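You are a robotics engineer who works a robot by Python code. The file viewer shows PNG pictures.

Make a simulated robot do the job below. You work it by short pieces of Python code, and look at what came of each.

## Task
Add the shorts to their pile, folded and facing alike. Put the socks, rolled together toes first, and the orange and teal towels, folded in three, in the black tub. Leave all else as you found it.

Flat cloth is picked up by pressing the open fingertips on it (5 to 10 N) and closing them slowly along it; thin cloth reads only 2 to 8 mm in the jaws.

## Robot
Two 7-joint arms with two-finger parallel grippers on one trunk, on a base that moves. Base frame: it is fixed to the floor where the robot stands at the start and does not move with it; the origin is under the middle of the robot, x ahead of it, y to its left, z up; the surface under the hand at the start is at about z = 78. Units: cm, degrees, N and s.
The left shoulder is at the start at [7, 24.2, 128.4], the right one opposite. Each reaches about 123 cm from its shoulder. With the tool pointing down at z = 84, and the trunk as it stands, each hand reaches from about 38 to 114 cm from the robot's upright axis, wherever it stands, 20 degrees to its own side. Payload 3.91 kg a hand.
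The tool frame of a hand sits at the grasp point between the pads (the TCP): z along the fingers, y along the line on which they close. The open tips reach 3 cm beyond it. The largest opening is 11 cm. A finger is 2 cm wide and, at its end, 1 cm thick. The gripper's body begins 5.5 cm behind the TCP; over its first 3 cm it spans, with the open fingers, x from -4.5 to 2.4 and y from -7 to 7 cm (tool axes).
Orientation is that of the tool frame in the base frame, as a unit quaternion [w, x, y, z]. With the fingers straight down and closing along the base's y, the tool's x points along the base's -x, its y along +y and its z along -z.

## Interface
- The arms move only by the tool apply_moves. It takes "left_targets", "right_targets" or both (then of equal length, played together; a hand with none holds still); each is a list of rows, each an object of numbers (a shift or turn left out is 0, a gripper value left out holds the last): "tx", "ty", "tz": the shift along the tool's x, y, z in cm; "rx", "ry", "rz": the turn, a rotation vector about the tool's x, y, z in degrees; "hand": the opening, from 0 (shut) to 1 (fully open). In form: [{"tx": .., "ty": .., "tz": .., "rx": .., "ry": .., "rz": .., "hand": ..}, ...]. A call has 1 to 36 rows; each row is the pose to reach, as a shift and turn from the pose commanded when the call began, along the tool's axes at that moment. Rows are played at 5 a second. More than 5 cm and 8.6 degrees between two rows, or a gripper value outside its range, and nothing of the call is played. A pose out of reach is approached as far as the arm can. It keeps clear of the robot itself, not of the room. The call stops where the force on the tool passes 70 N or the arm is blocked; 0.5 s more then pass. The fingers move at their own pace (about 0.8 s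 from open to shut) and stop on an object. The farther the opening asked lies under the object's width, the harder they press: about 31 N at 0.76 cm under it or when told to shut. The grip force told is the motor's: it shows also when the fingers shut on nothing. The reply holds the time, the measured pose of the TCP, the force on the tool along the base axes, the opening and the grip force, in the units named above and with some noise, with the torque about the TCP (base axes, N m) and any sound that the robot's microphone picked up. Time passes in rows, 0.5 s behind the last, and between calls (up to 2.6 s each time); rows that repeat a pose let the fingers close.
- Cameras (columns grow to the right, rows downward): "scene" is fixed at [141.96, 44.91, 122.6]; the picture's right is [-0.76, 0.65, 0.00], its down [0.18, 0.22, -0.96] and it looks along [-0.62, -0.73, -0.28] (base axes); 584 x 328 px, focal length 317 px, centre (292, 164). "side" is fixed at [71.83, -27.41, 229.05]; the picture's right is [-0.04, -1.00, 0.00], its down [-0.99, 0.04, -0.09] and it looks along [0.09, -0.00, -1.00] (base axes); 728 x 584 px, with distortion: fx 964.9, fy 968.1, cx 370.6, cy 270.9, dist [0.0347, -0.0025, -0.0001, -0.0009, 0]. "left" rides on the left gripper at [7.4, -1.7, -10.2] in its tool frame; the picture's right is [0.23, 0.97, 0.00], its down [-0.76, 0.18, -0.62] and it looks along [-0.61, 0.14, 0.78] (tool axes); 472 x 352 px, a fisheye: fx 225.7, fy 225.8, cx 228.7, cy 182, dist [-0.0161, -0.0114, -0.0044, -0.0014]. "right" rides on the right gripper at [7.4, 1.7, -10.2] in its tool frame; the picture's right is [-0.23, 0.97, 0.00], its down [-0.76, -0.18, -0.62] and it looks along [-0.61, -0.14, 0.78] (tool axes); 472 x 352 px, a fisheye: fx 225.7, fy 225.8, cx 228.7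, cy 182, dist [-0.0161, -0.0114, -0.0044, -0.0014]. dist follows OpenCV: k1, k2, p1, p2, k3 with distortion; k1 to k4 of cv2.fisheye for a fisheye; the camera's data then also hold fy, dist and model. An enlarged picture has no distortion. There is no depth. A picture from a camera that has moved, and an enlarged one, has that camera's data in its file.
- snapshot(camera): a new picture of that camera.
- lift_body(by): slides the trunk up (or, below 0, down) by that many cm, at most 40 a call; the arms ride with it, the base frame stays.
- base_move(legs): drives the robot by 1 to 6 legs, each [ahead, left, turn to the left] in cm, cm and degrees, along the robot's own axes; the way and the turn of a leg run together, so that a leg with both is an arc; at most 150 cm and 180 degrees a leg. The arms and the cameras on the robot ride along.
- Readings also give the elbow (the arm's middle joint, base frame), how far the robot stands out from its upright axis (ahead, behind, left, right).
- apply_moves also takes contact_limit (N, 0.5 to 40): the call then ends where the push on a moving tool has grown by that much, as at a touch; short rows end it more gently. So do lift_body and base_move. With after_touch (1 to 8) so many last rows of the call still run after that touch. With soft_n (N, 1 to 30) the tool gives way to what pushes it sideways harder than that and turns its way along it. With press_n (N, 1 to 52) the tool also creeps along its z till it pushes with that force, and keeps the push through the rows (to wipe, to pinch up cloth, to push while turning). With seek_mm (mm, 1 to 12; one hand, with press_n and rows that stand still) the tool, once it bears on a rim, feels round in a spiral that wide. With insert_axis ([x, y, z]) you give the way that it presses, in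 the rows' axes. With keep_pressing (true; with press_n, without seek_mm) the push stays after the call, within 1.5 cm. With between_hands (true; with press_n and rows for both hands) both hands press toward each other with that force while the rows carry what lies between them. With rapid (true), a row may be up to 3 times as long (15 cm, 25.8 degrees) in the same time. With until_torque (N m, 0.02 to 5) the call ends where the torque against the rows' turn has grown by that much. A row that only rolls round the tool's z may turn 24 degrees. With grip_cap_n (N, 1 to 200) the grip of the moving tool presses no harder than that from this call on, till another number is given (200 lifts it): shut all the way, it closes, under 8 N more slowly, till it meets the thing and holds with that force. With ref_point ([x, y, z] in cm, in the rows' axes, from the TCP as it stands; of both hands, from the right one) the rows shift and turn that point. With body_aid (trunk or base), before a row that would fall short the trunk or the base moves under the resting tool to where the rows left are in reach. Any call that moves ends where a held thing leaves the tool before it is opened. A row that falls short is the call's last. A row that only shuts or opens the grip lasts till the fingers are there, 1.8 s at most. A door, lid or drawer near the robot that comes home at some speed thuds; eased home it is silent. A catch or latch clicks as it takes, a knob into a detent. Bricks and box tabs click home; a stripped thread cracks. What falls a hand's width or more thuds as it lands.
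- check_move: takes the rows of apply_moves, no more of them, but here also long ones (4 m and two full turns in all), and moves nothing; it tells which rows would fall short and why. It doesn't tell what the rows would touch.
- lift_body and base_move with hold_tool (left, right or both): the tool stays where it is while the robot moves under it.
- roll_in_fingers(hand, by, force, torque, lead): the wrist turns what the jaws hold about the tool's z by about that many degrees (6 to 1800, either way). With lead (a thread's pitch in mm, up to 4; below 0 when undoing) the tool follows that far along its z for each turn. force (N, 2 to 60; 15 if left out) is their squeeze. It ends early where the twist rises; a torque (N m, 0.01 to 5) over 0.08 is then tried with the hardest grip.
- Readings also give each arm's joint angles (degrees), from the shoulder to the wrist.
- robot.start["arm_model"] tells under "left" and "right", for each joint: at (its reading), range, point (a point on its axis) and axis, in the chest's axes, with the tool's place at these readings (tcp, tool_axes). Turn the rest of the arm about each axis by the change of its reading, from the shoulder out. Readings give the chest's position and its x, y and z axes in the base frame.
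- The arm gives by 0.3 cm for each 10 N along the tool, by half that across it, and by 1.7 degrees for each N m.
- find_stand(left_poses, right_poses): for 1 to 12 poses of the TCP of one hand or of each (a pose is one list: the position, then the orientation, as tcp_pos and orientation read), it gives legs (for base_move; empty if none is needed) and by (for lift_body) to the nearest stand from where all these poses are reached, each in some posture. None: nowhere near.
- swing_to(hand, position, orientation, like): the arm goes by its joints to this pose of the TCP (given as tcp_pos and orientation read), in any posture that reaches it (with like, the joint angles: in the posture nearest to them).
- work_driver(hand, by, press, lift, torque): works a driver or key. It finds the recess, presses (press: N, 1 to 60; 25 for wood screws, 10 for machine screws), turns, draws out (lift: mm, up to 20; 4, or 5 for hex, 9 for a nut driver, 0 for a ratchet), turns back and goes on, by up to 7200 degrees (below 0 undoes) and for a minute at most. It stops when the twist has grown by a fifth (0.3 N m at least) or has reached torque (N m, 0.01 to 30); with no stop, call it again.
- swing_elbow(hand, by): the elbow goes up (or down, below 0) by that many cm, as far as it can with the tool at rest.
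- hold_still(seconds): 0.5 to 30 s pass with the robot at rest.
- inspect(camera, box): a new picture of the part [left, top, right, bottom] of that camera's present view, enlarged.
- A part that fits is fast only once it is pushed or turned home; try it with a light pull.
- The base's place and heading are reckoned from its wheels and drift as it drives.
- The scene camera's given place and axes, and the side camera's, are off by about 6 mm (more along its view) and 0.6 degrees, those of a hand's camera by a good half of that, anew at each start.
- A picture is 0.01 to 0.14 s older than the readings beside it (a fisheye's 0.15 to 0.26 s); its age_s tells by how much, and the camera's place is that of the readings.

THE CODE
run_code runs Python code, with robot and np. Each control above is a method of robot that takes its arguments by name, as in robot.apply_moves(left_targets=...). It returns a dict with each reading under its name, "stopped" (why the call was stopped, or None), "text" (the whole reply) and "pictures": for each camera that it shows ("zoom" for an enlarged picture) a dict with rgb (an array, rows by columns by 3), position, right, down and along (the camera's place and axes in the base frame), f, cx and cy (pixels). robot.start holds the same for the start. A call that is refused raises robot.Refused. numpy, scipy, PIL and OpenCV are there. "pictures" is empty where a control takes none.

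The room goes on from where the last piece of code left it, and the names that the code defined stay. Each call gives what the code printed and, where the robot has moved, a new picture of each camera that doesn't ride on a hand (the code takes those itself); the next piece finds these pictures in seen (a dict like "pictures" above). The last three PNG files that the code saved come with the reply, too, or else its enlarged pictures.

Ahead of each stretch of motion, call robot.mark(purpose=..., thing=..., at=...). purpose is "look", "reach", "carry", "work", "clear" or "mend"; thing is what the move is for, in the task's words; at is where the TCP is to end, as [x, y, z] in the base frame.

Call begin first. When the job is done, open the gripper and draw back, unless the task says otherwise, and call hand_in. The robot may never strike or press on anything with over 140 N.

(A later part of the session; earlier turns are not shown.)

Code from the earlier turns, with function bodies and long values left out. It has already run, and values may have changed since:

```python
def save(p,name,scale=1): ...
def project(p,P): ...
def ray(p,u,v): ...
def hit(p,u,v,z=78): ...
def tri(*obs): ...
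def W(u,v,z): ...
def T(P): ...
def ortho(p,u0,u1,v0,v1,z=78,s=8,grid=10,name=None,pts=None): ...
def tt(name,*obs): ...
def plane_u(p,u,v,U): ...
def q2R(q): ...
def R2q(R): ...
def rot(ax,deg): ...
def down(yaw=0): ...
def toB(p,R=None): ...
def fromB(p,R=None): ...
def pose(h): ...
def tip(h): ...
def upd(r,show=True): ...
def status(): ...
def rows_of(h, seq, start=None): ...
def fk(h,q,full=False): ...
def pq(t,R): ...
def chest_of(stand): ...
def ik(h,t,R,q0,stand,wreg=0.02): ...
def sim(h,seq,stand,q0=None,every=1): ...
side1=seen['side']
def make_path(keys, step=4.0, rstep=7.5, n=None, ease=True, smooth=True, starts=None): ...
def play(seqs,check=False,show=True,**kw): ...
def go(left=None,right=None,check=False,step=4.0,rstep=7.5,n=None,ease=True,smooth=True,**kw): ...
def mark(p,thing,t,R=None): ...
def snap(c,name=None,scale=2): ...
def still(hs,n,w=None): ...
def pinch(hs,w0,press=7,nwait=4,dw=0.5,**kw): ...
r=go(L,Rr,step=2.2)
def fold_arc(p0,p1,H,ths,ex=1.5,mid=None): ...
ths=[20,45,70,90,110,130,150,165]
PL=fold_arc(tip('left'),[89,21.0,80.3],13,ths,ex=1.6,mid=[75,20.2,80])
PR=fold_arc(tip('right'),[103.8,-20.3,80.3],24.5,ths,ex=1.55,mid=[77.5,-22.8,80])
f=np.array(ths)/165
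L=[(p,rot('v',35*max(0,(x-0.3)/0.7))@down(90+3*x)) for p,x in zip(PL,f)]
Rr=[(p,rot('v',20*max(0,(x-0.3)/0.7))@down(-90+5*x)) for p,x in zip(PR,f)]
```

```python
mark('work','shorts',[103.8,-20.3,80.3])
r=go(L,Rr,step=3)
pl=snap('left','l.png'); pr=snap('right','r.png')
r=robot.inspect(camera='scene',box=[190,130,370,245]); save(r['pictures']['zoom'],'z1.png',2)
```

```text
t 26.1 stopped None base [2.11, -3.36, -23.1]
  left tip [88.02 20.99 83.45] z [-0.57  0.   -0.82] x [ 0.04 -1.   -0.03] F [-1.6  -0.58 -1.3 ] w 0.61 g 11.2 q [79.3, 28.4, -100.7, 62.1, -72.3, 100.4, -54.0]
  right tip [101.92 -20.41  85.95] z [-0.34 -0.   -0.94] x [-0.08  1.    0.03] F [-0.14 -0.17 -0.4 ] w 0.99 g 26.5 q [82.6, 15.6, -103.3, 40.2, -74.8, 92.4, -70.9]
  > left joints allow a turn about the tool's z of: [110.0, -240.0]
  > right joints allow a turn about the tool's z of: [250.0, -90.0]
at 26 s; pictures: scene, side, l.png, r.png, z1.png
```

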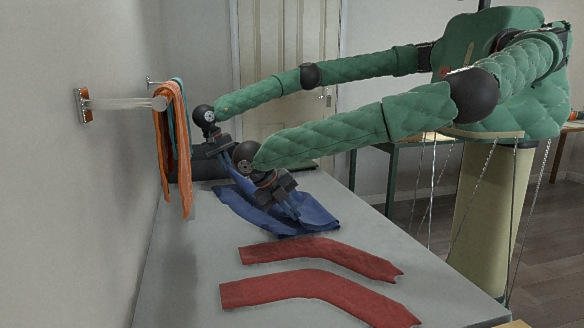

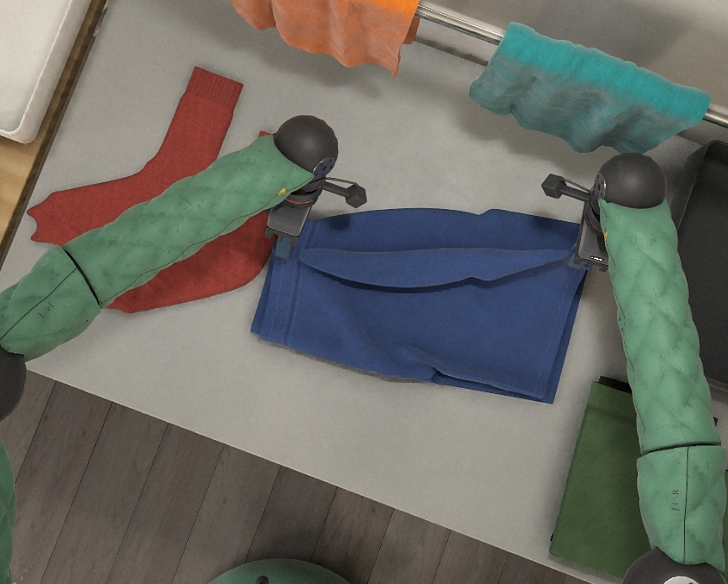

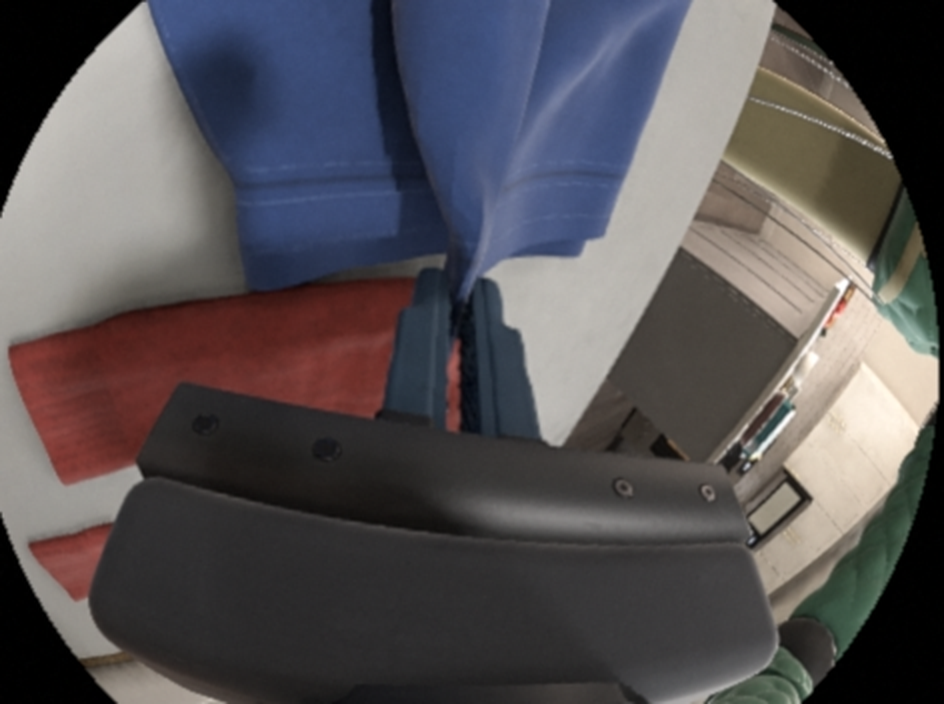

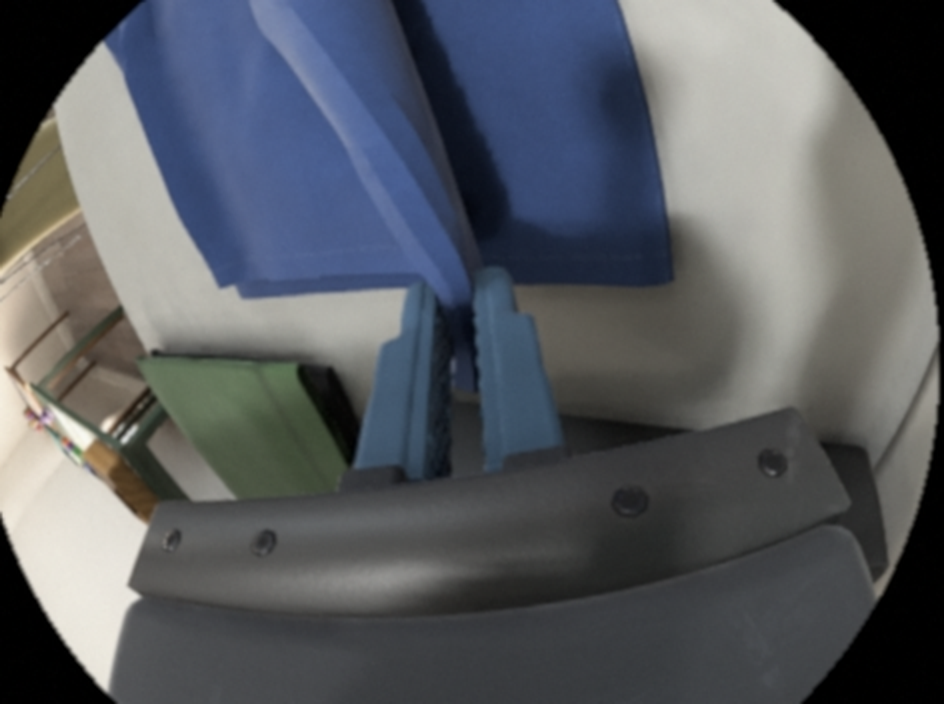

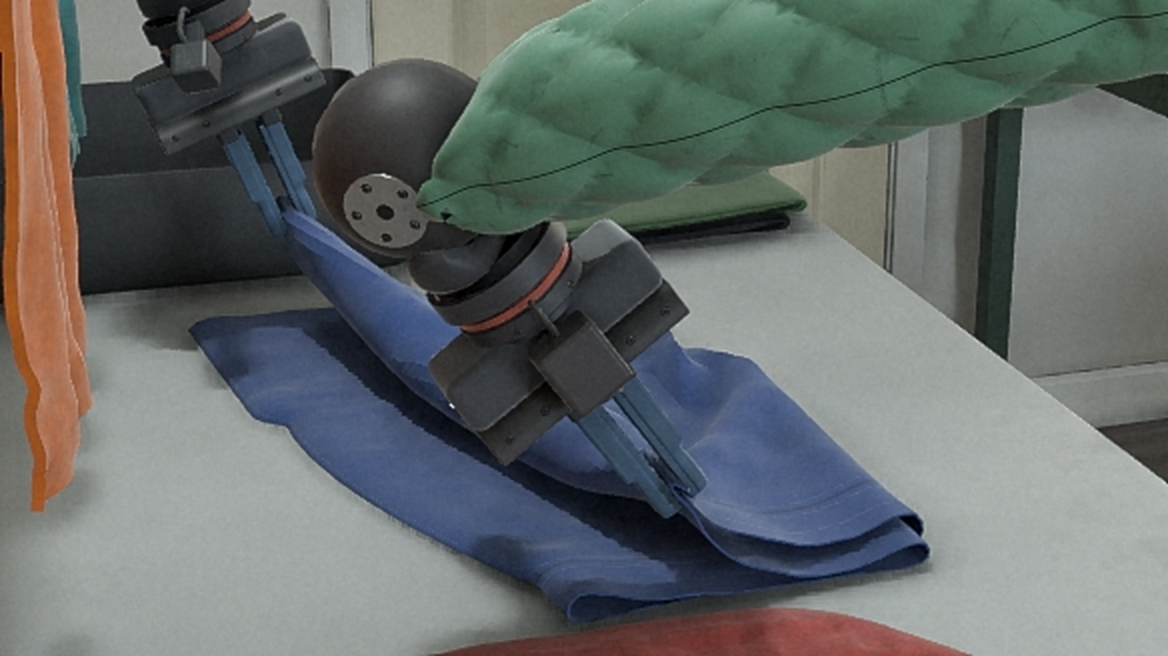

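```python
RL=rot('v',48)@down(93); RR=rot('v',24)@down(-85)
L=[([89.8,21.3,81.3],RL)]; Rr=[([104.6,-20.7,80.8],RR)]
mark('work','shorts',[104.6,-20.7,80.8],RR)
r=go(L,Rr,step=2,rstep=4)
mark('clear','shorts',[103,-21,90])
r=go([([90.3,21.3,82.0],RL,3.5)],[([105,-20.7,81.3],RR,3.5)],n=2)
r=go([([92.5,21.3,85.0],RL,4),([91,22,92],rot('v',20)@down(80),5)],[([106.3,-20.7,84],rot('v',15)@down(-85),4),([103,-20,91],down(-80),5)],step=3)
r=robot.inspect(camera='scene',box=[190,130,370,245]); save(r['pictures']['zoom'],'z1.png',2)
ortho(snap('side'),55,120,-40,40,z=79.3,s=12,name='o1.png')
```

```text
t 27.7 stopped None base [2.11, -3.36, -23.1]
  left tip [89.29 21.2  81.93] z [-0.7  -0.   -0.71] x [ 0.04 -1.   -0.03] F [-1.84 -0.79 -1.7 ] w 0.53 g 31.0 q [76.9, 22.0, -101.1, 48.0, -69.0, 109.5, -60.3]
  right tip [103.33 -20.59  83.43] z [-0.39 -0.   -0.92] x [-0.08  1.    0.03] F [ 0.   0.  -0.5] w 0.99 g 26.5 q [79.8, 8.8, -103.4, 25.3, -74.6, 95.6, -78.9]
  > right hand out of reach, approached as far as the arm can: row 4 (row 4: the arm is stretched; short by 1.5 cm and 1.0 degrees)
  > left joints allow a turn about the tool's z of: [110.0, -240.0]
  > right joints allow a turn about the tool's z of: [260.0, -80.0]
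t 28.6 stopped None base [2.11, -3.36, -23.1]
  left tip [89.83 21.27 82.03] z [-0.72 -0.01 -0.69] x [ 0.04 -1.   -0.03] F [-2.39 -0.27 -1.5 ] w 1.75 g 0.3 q [76.6, 20.4, -101.2, 44.6, -68.7, 111.5, -62.0]
  right tip [103.34 -20.61  83.42] z [-0.39 -0.   -0.92] x [-0.08  1.    0.03] F [ 0.24 -0.55  0.  ] w 1.79 g 0.0 q [79.7, 8.4, -103.4, 24.5, -74.6, 95.8, -79.3]
  > right hand out of reach, approached as far as the arm can: row 1 (row 1: the arm is stretched; short by 1.4 cm and 1.0 degrees)
  > left joints allow a turn about the tool's z of: [100.0, -240.0]
  > right joints allow a turn about the tool's z of: [260.0, -80.0]
t 30.6 stopped None base [2.11, -3.36, -23.1]
  left tip [92.22 21.15 84.28] z [-0.74  0.   -0.67] x [ 0.03 -1.   -0.04] F [-2.31 -0.45 -1.6 ] w 3.84 g 0.2 q [79.8, 15.7, -109.7, 36.3, -62.0, 113.6, -67.2]
  right tip [103.98 -20.65  83.54] z [-0.36  0.   -0.93] x [-0.08  1.    0.04] F [-0.17 -0.62  0.  ] w 3.88 g 0.1 q [86.5, 5.0, -139.5, 25.5, -39.6, 87.4, -83.4]
  > right hand out of reach, approached as far as the arm can: row 2 (row 2: the arm is stretched; short by 1.7 cm and 4.0 degrees)
  > left joints allow a turn about the tool's z of: [100.0, -250.0]
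  > right joints allow a turn about the tool's z of: [260.0, -80.0]
at 31 s; pictures: scene, side, z1.png, o1.png
```

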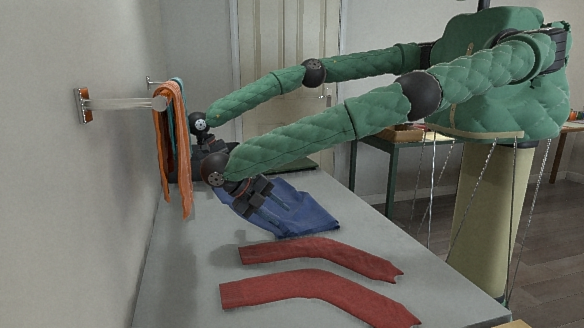

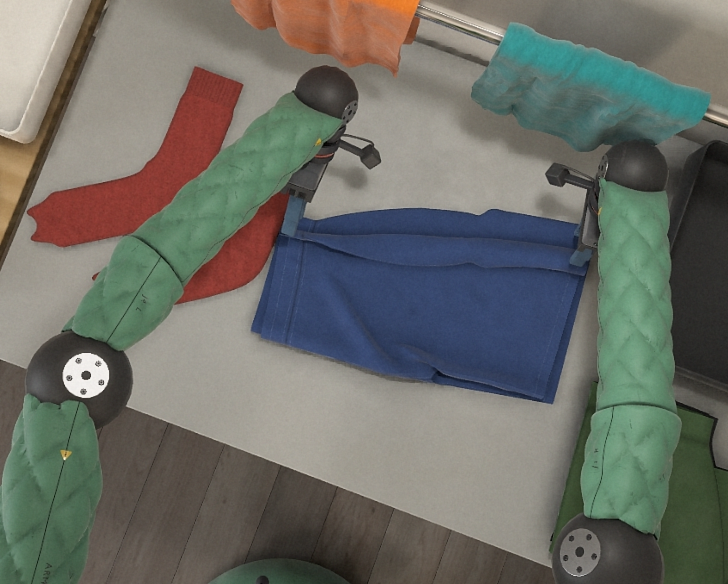

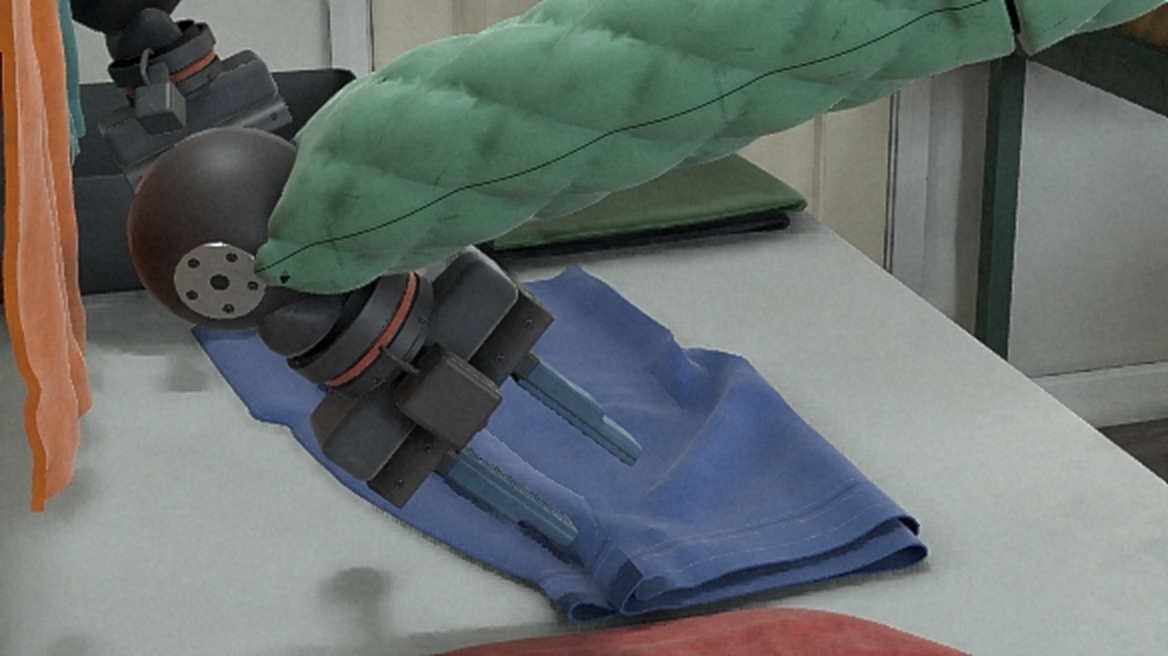

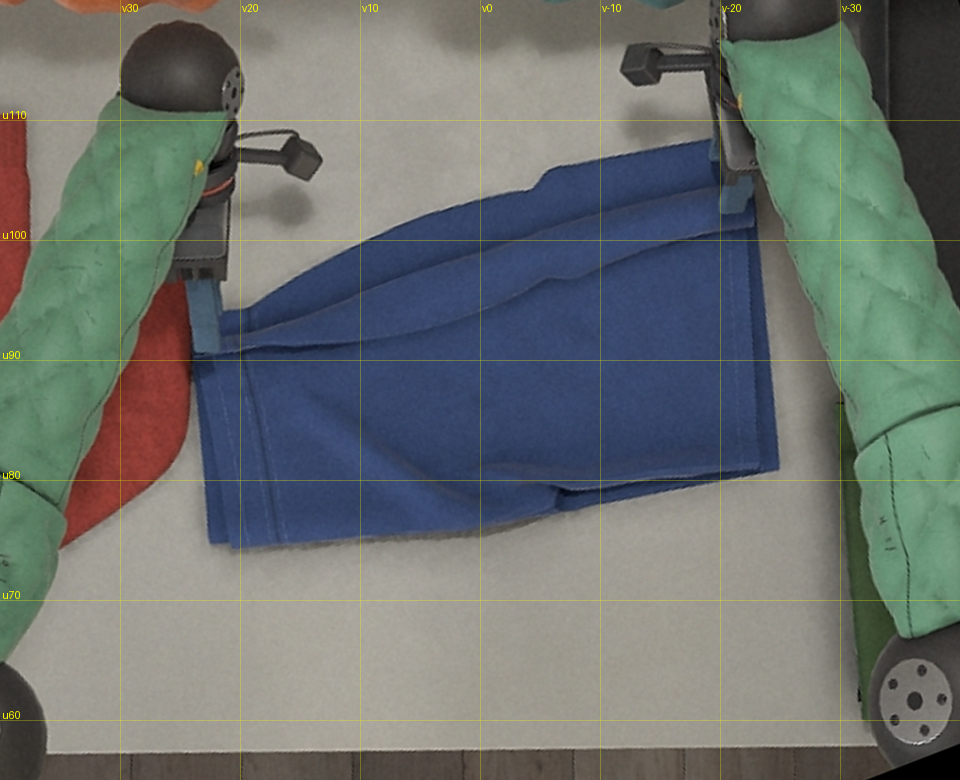

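```python
pl=snap('left','l.png'); pr=snap('right','r.png')
r=robot.inspect(camera='side',box=[240,190,600,420]); zz=r['pictures']['zoom']; save(zz,'z1.png',1.6)
```

```text
at 31 s; pictures: l.png, r.png, z1.png
```

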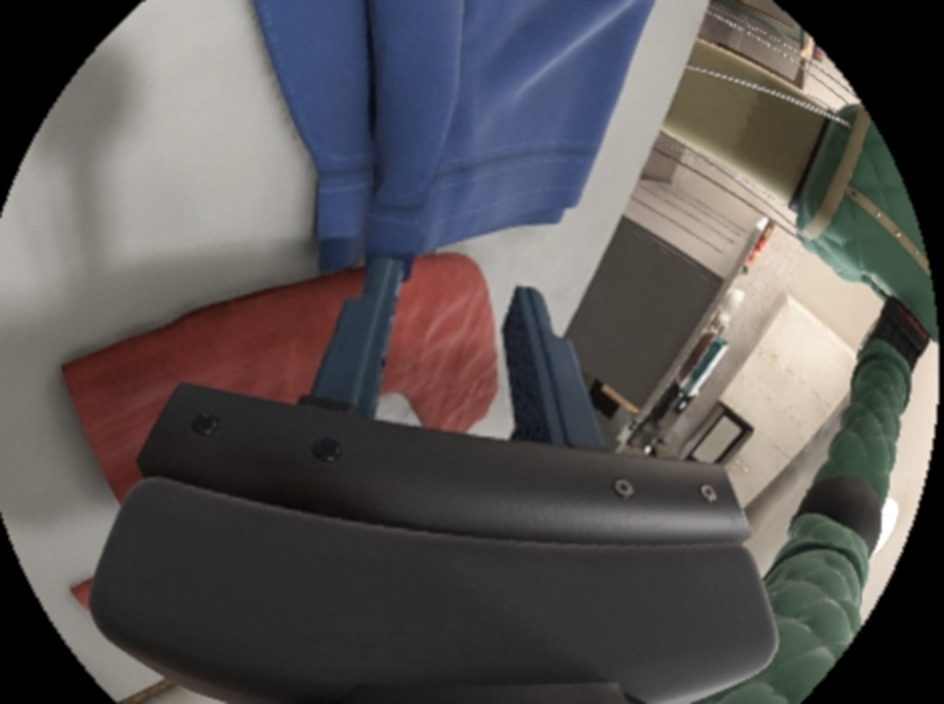

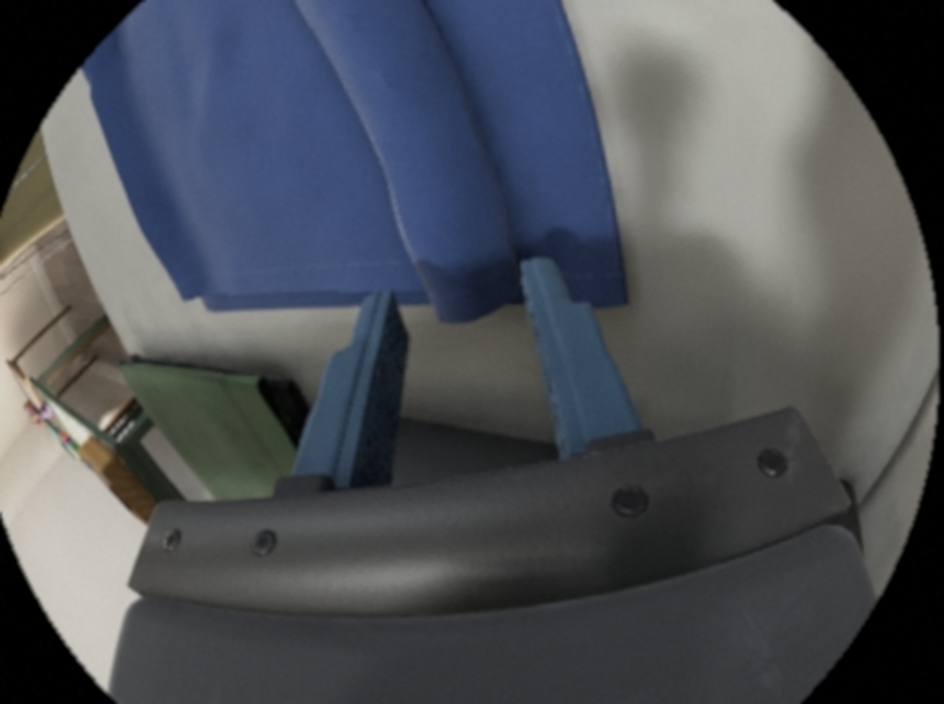

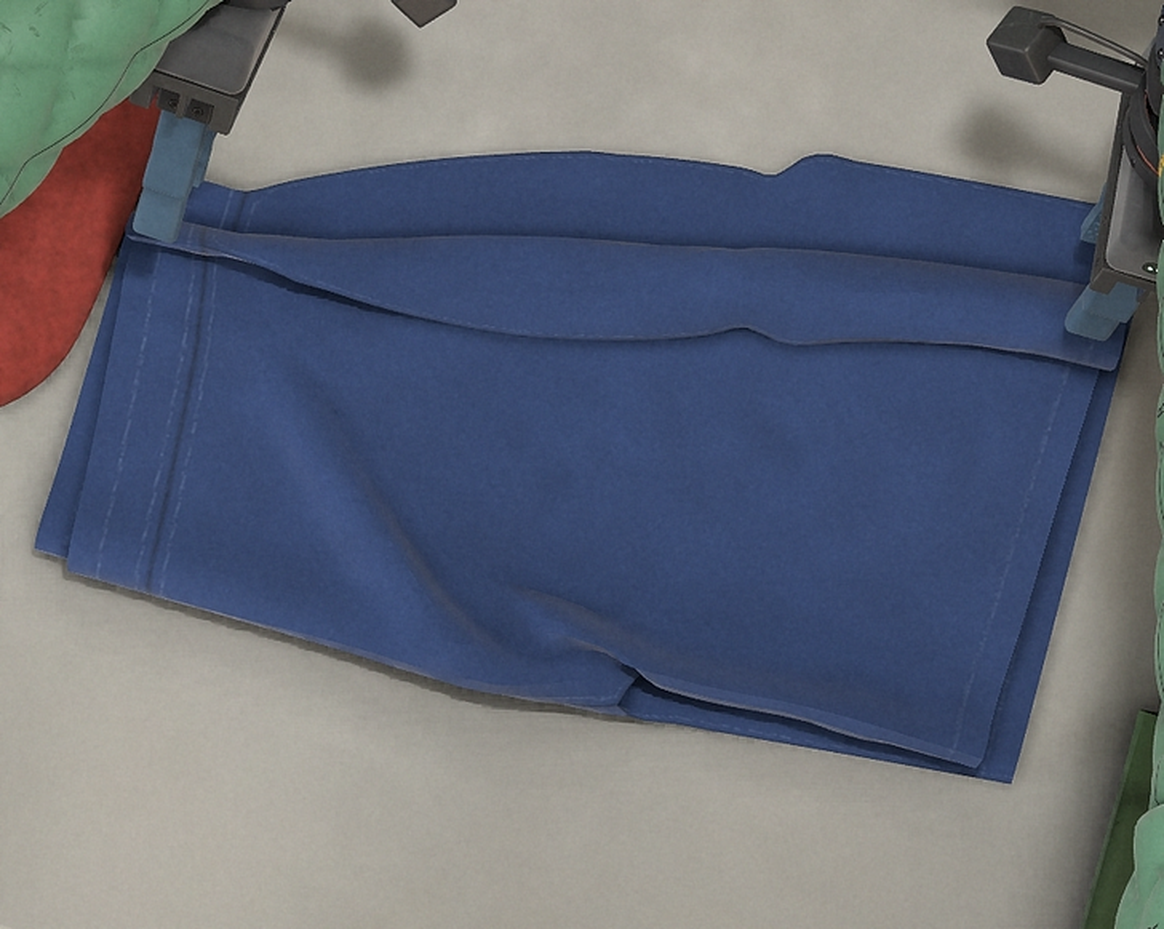

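```python
status()
X,e=tri((pr,440/2,321/2),(zz,1117/1.6,369/1.6)); print('lip hem corner',T(X),e)
X,e=tri((pr,627/2,303/2),(side1 if False else snap('side'),597,227)); print('bottom corner',T(X),e)
X,e=tri((pr,184/2,298/2),(zz,977/1.6,766/1.6)); print('top inner hem',T(X),e)
X,e=tri((pr,208/2,309/2),(zz,1011/1.6,782/1.6)); print('bottom inner hem',T(X),e)
_go=go
def go(left=None,right=None,check=False,force=False,step=4.0,rstep=7.5,n=None,ease=True,smooth=True,**kw):
    keys={h:k for h,k in (('left',left),('right',right)) if k}
    sq=make_path(keys,step,rstep,n,ease,smooth)
    N=len(next(iter(sq.values())))
    idx=np.unique(np.round(np.linspace(0,N-1,min(N,36))).astype(int))
    try: txt=robot.check_move(**{h+'_targets':rows_of(h,[s[i] for i in idx]) for h,s in sq.items()})['text']
    except robot.Refused as ex: txt='check refused: '+str(ex)
    if check: print('rows',N,txt); return
    if 'every row is in reach' not in txt and not force: raise RuntimeError(txt)
    return play(sq,**kw)
L=[([90,20,90],rot('v',25)@down(105),5),([76,9,92],down(160),7)]
Rr=[([100,-17,86],rot('v',8)@down(-110),6),([94.3,-9.8,80.8],down(-163),11)]
go(L,Rr,check=True)
```

```text
t 30.6 stopped None base [2.11, -3.36, -23.1]
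  left tip [92.22 21.15 84.28] z [-0.74  0.   -0.67] x [ 0.03 -1.   -0.04] F [-2.31 -0.45 -1.6 ] w 3.84 g 0.2 q [79.8, 15.7, -109.7, 36.3, -62.0, 113.6, -67.2]
  right tip [103.98 -20.65  83.54] z [-0.36  0.   -0.93] x [-0.08  1.    0.04] F [-0.17 -0.62  0.  ] w 3.88 g 0.1 q [86.5, 5.0, -139.5, 25.5, -39.6, 87.4, -83.4]
  > right hand out of reach, approached as far as the arm can: row 2 (row 2: the arm is stretched; short by 1.7 cm and 4.0 degrees)
  > left joints allow a turn about the tool's z of: [100.0, -250.0]
  > right joints allow a turn about the tool's z of: [260.0, -80.0]
lip hem corner [101.34 -23.22  80.82] [0.54, 0.54]
bottom corner [109.15 -22.23  80.12] [0.34, 0.34]
top inner hem [ 81.11 -23.43  80.19] [0.36, 0.36]
bottom inner hem [ 81.03 -25.45  78.64] [0.33, 0.33]
rows 14 every row is in reach
at 31 s; pictures: scene, side
```

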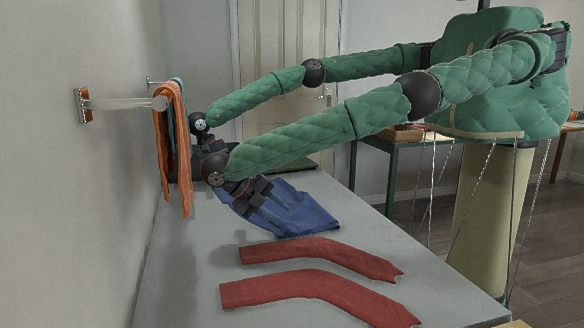

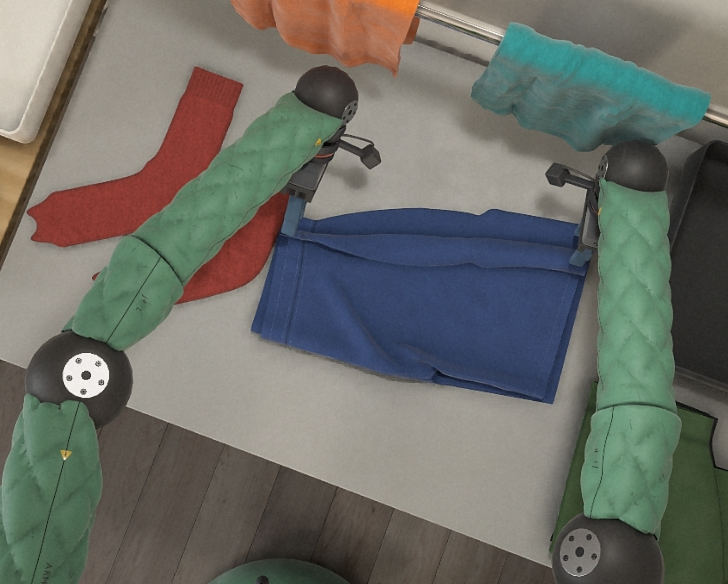

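```python
mark('reach','shorts',[94.3,-9.8,80.8])
r=go(L,Rr)
pl=snap('left','l.png'); pr=snap('right','r.png')
r=robot.inspect(camera='scene',box=[200,160,350,250]); zs=r['pictures']['zoom']; save(zs,'z1.png',2)
```

```text
t 34.6 stopped None base [2.11, -3.36, -23.1]
  left tip [75.94  9.   91.86] z [ 0.01  0.01 -1.  ] x [ 0.94 -0.34  0.  ] F [ 0.14  0.17 -0.4 ] w 6.92 g 0.2 q [98.8, 35.8, -116.1, 108.0, -90.6, 68.0, 50.6]
  right tip [94.28 -9.81 80.69] z [ 0.01 -0.   -1.  ] x [0.96 0.29 0.01] F [ 0.5   0.11 -0.1 ] w 10.75 g 0.0 q [94.7, 17.6, -127.8, 73.4, -74.3, 56.3, 33.3]
  > left joints allow a turn about the tool's z of: [220.0, -120.0]
  > right joints allow a turn about the tool's z of: [140.0, -200.0]
at 35 s; pictures: scene, side, l.png, r.png, z1.png
```

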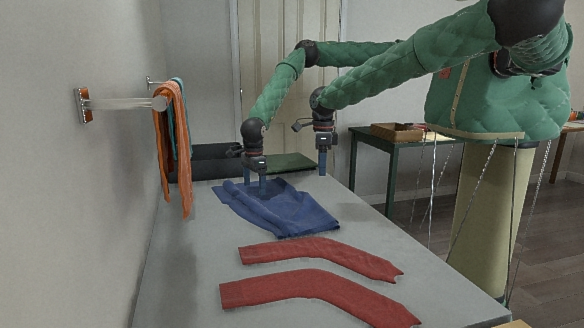

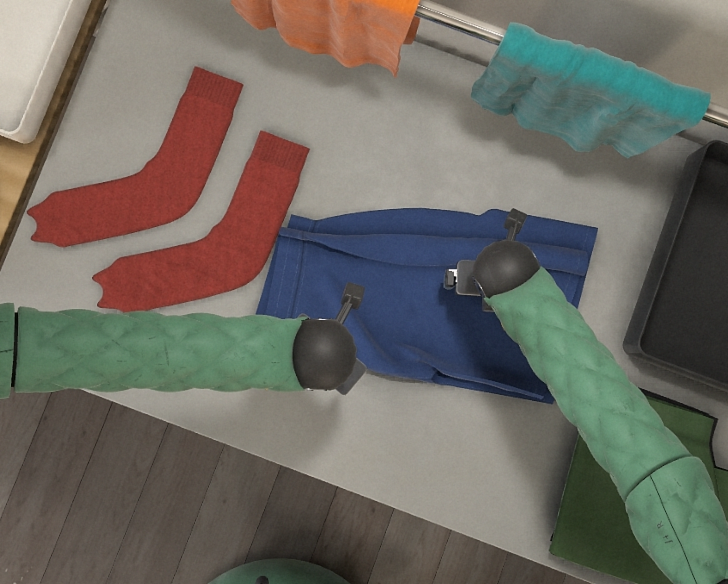

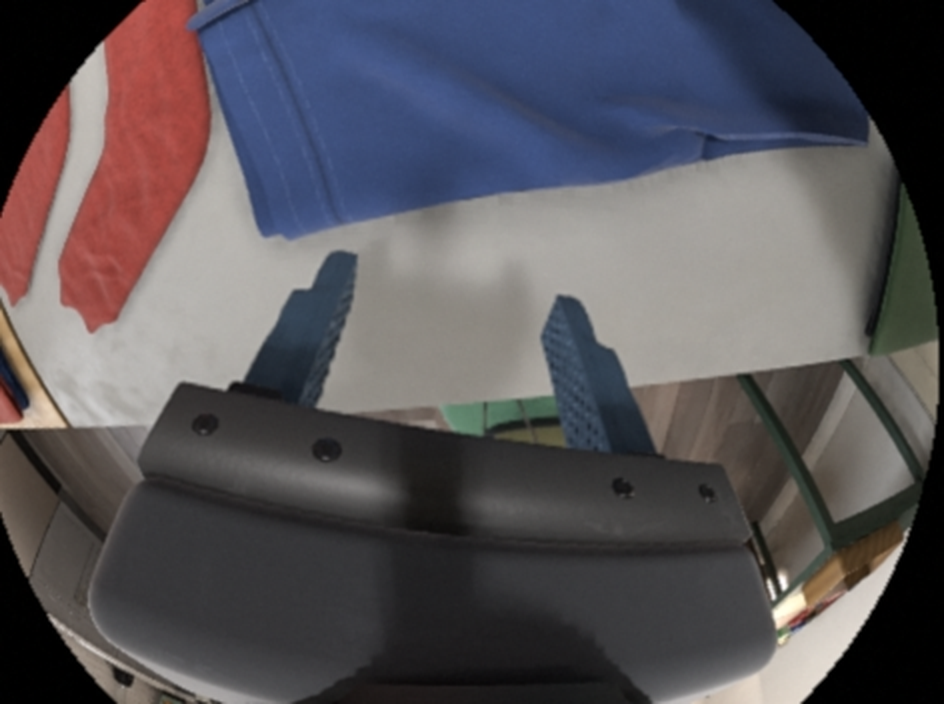

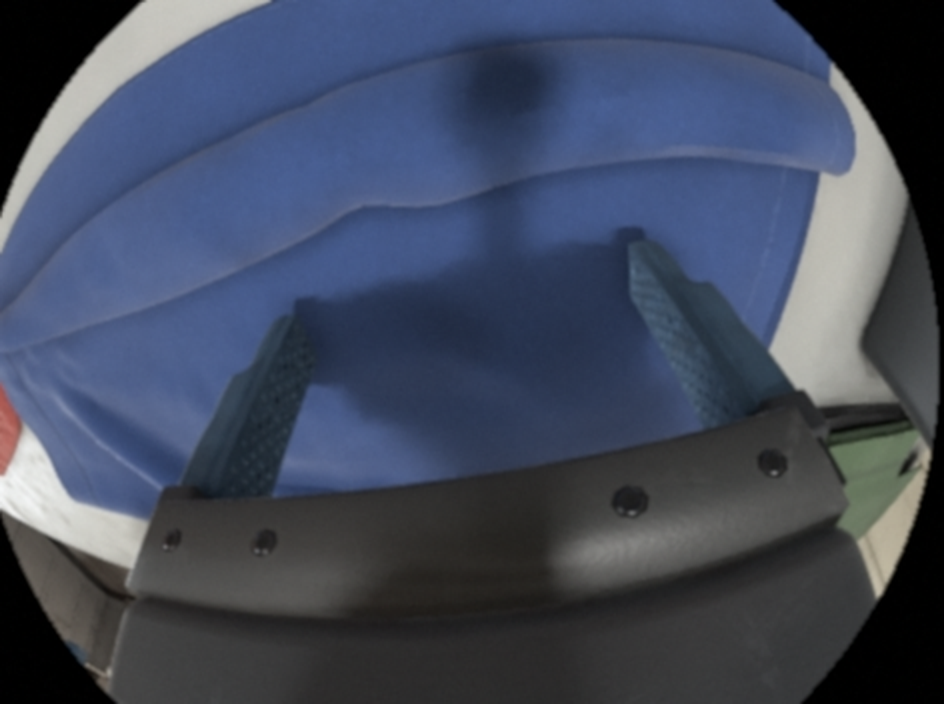

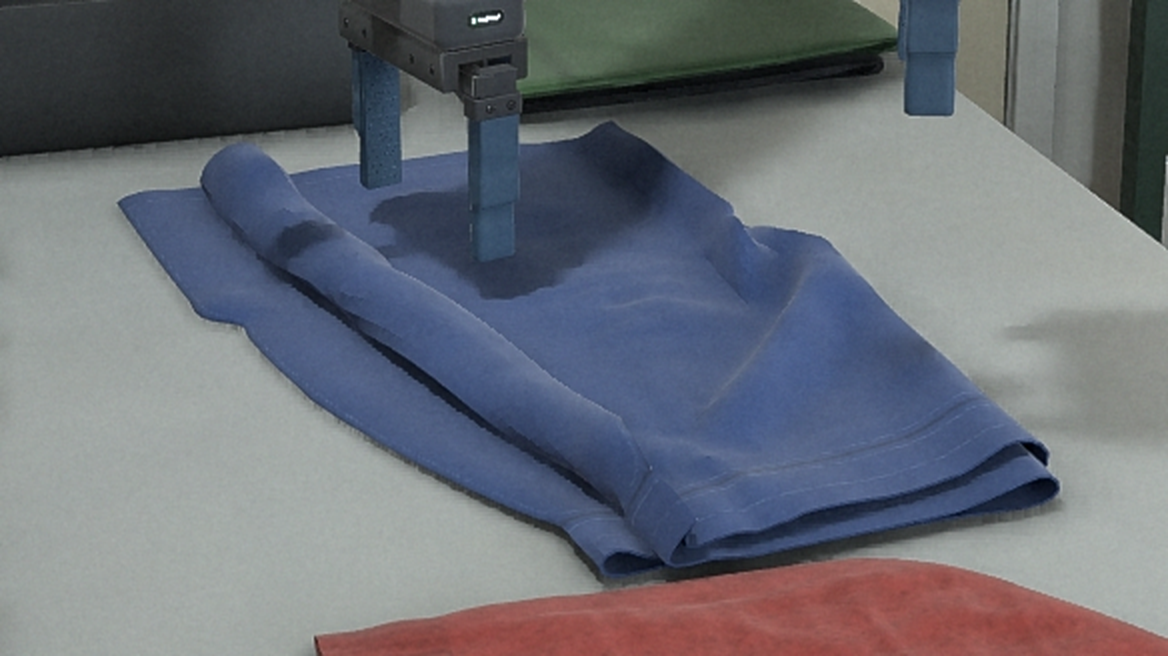

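```python
import time
def clock(): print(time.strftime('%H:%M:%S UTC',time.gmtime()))
clock()
Rs=down(-163)
mark('work','shorts',[105,-6.5,80])
r=go(right=[([95.2,-9.5,79.45],Rs),([100,-8.1,79.45],Rs),([104.3,-6.8,79.7],Rs),([105.2,-6.5,82],Rs)],step=1.5)
r=robot.inspect(camera='scene',box=[200,160,350,250]); zs=r['pictures']['zoom']; save(zs,'z1.png',2)
ortho(snap('side'),55,120,-40,40,z=79.3,s=12,name='o1.png')
clock()
```

```text
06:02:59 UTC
t 37.6 stopped None base [2.11, -3.36, -23.1]
  left tip [75.94  9.03 91.85] z [ 0.01  0.01 -1.  ] x [ 0.94 -0.34  0.  ] F [ 0.33  0.25 -0.2 ] w 6.92 g 0.0 q [98.8, 35.8, -116.1, 108.0, -90.6, 68.0, 50.7]
  right tip [105.2   -6.47  82.09] z [ 0.  0. -1.] x [0.96 0.29 0.  ] F [ 0.47 -0.34 -0.5 ] w 10.75 g 0.0 q [88.0, 7.5, -121.5, 46.3, -68.5, 65.6, 18.1]
  > right joints allow a turn about the tool's z of: [160.0, -190.0]
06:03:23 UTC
at 38 s; pictures: scene, side, z1.png, o1.png
```

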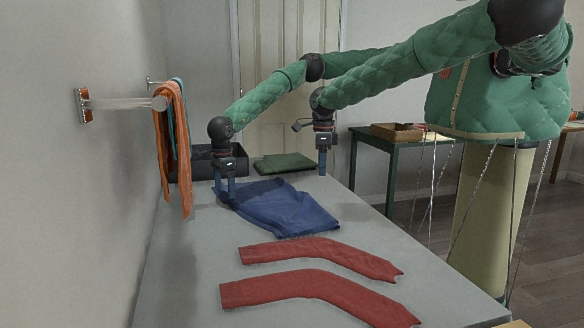

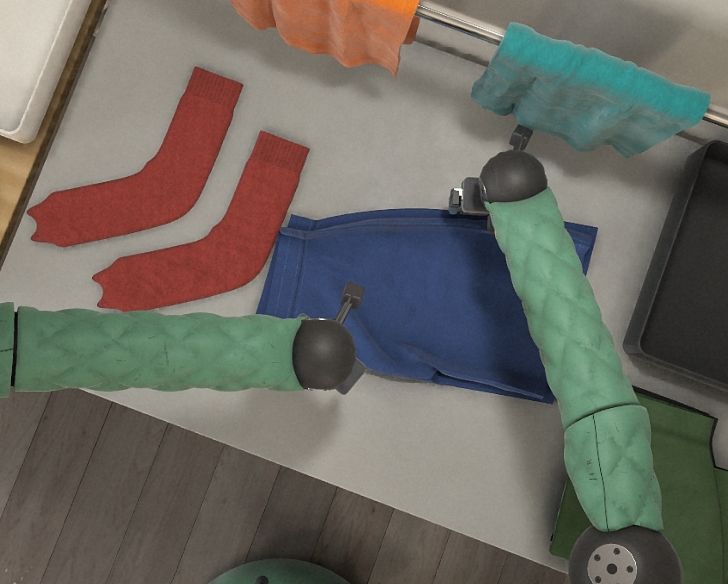

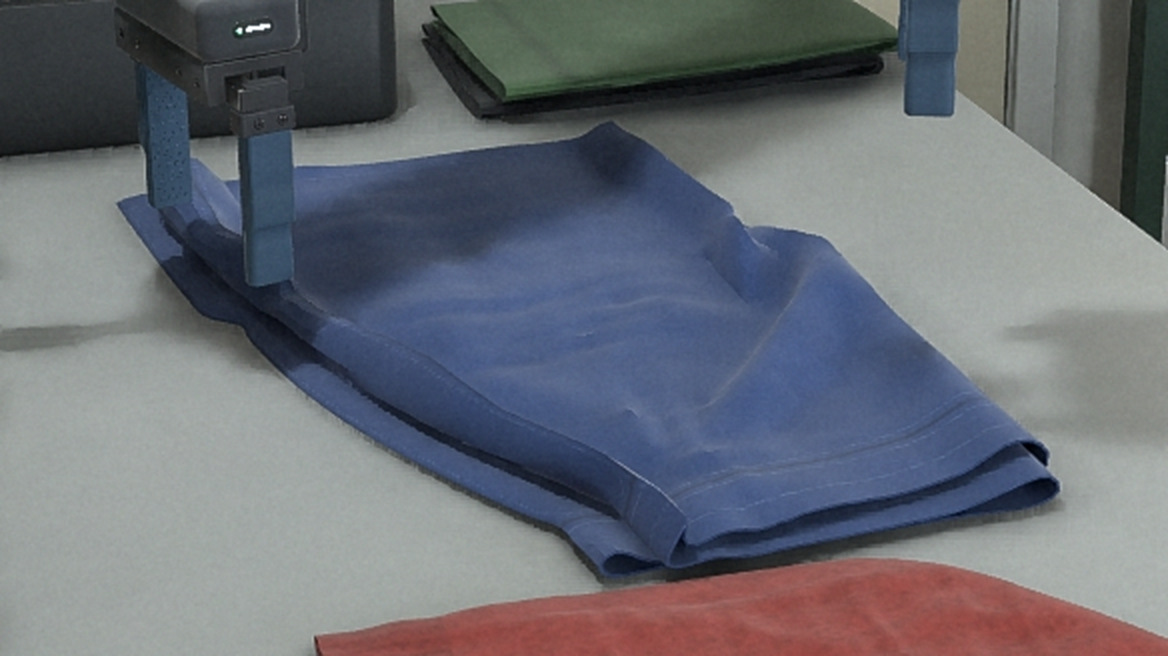

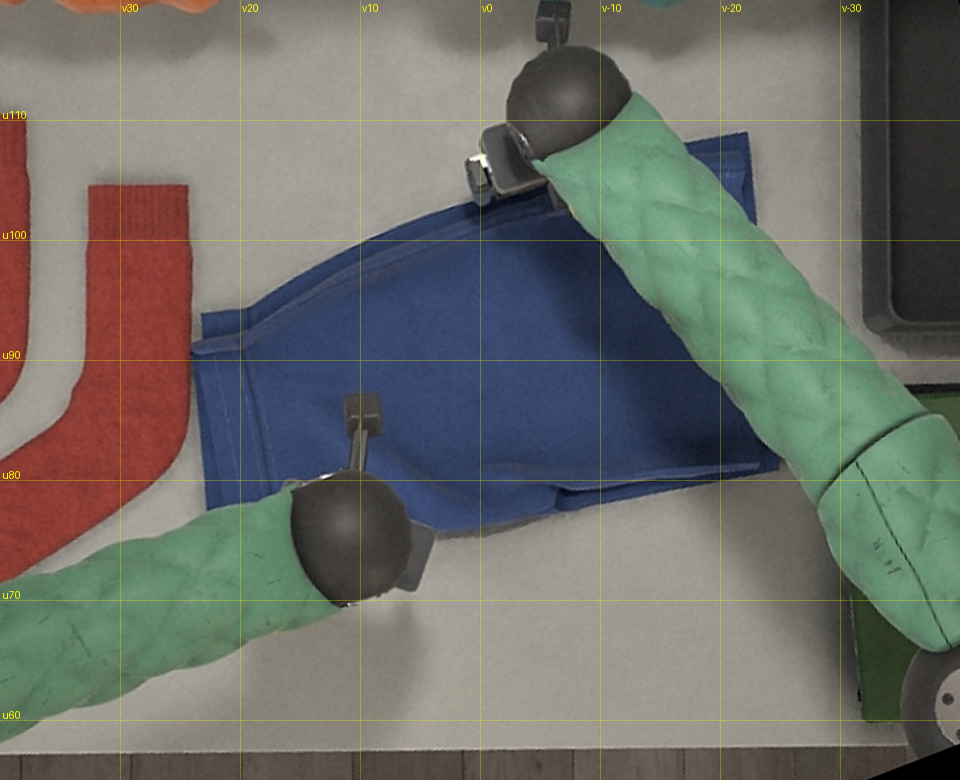

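```python
pr=snap('right','r.png')
```

```text
at 38 s; pictures: r.png
```

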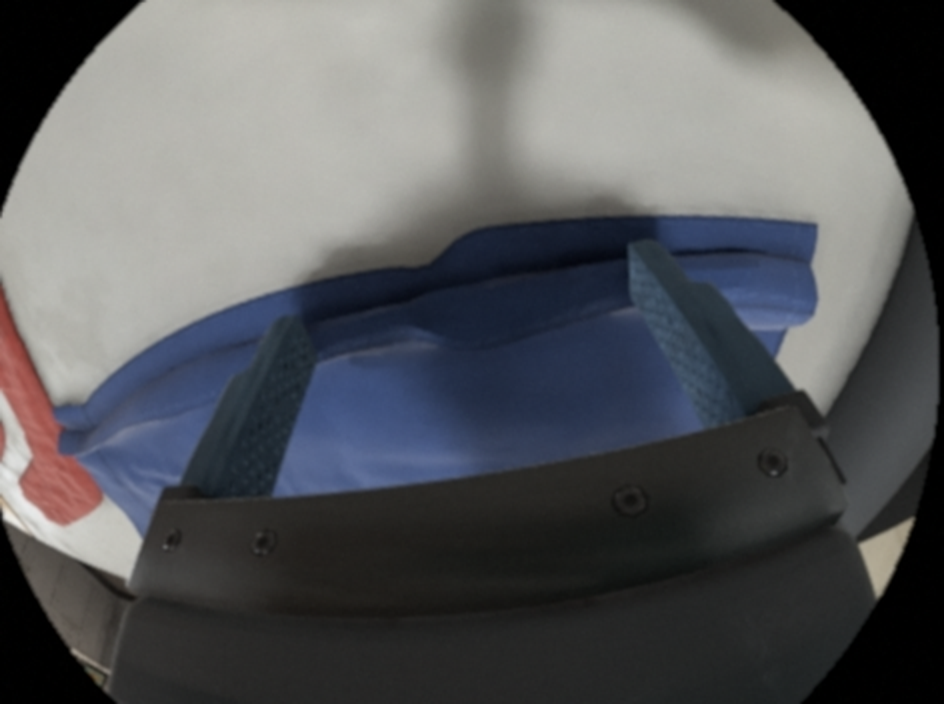

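```python
Rs=down(-165); Rs2=rot('v',-10)@down(-165); Ls=down(210)
L=[([86,14,84],down(200),11),([90.5,14.8,79.4],Ls,11),([95,15.3,79.25],Ls),([99,15.8,79.1],Ls),([100.5,16,82],Ls)]
Rr=[([101.5,-8.5,82.3],Rs),([100.8,-9,79.35],Rs),([105,-8.6,79.2],rot('v',-5)@Rs),([108.8,-8.3,79.15],Rs2),([109.5,-8.3,82],Rs2)]
go(L,Rr,check=True)
mark('reach','shorts',[90.5,14.8,79.4])
r=go(L[:2],Rr[:2],step=3)
mark('work','shorts',[109.5,-8.3,82])
r=go(L[2:],Rr[2:],step=1.6)
r=robot.inspect(camera='scene',box=[200,160,350,250]); zs=r['pictures']['zoom']; save(zs,'z1.png',2)
pl=snap('left','l.png'); pr=snap('right','r.png')
```

```text
rows 12 every row is in reach
t 40.0 stopped None base [2.11, -3.36, -23.1]
  left tip [90.42 14.67 79.24] z [-0.01 -0.   -1.  ] x [ 0.87  0.5  -0.01] F [0.28 0.12 0.  ] w 10.98 g 0.1 q [87.8, 30.2, -116.4, 81.0, -87.8, 62.3, 80.6]
  right tip [100.78  -9.08  79.26] z [-0. -0. -1.] x [ 0.97  0.26 -0.  ] F [ 0.55 -0.52  0.  ] w 10.75 g 0.0 q [88.8, 12.7, -123.8, 57.5, -71.7, 60.6, 25.7]
  > left joints allow a turn about the tool's z of: [250.0, -90.0]
  > right joints allow a turn about the tool's z of: [150.0, -190.0]
t 42.6 stopped None base [2.11, -3.36, -23.1]
  left tip [100.57  16.01  82.11] z [ 0.01 -0.   -1.  ] x [0.87 0.5  0.01] F [ 0.1   0.26 -0.1 ] w 10.98 g 0.1 q [86.4, 24.6, -112.2, 63.8, -82.9, 66.3, 68.3]
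  right tip [109.54  -8.26  82.05] z [ 0.17  0.   -0.98] x [0.95 0.25 0.17] F [ 0.35 -0.06 -0.1 ] w 10.75 g 0.0 q [87.5, 8.1, -122.2, 45.3, -74.4, 56.8, 21.9]
  > left joints allow a turn about the tool's z of: [230.0, -110.0]
  > right joints allow a turn about the tool's z of: [160.0, -190.0]
at 43 s; pictures: scene, side, z1.png, l.png, r.png
```

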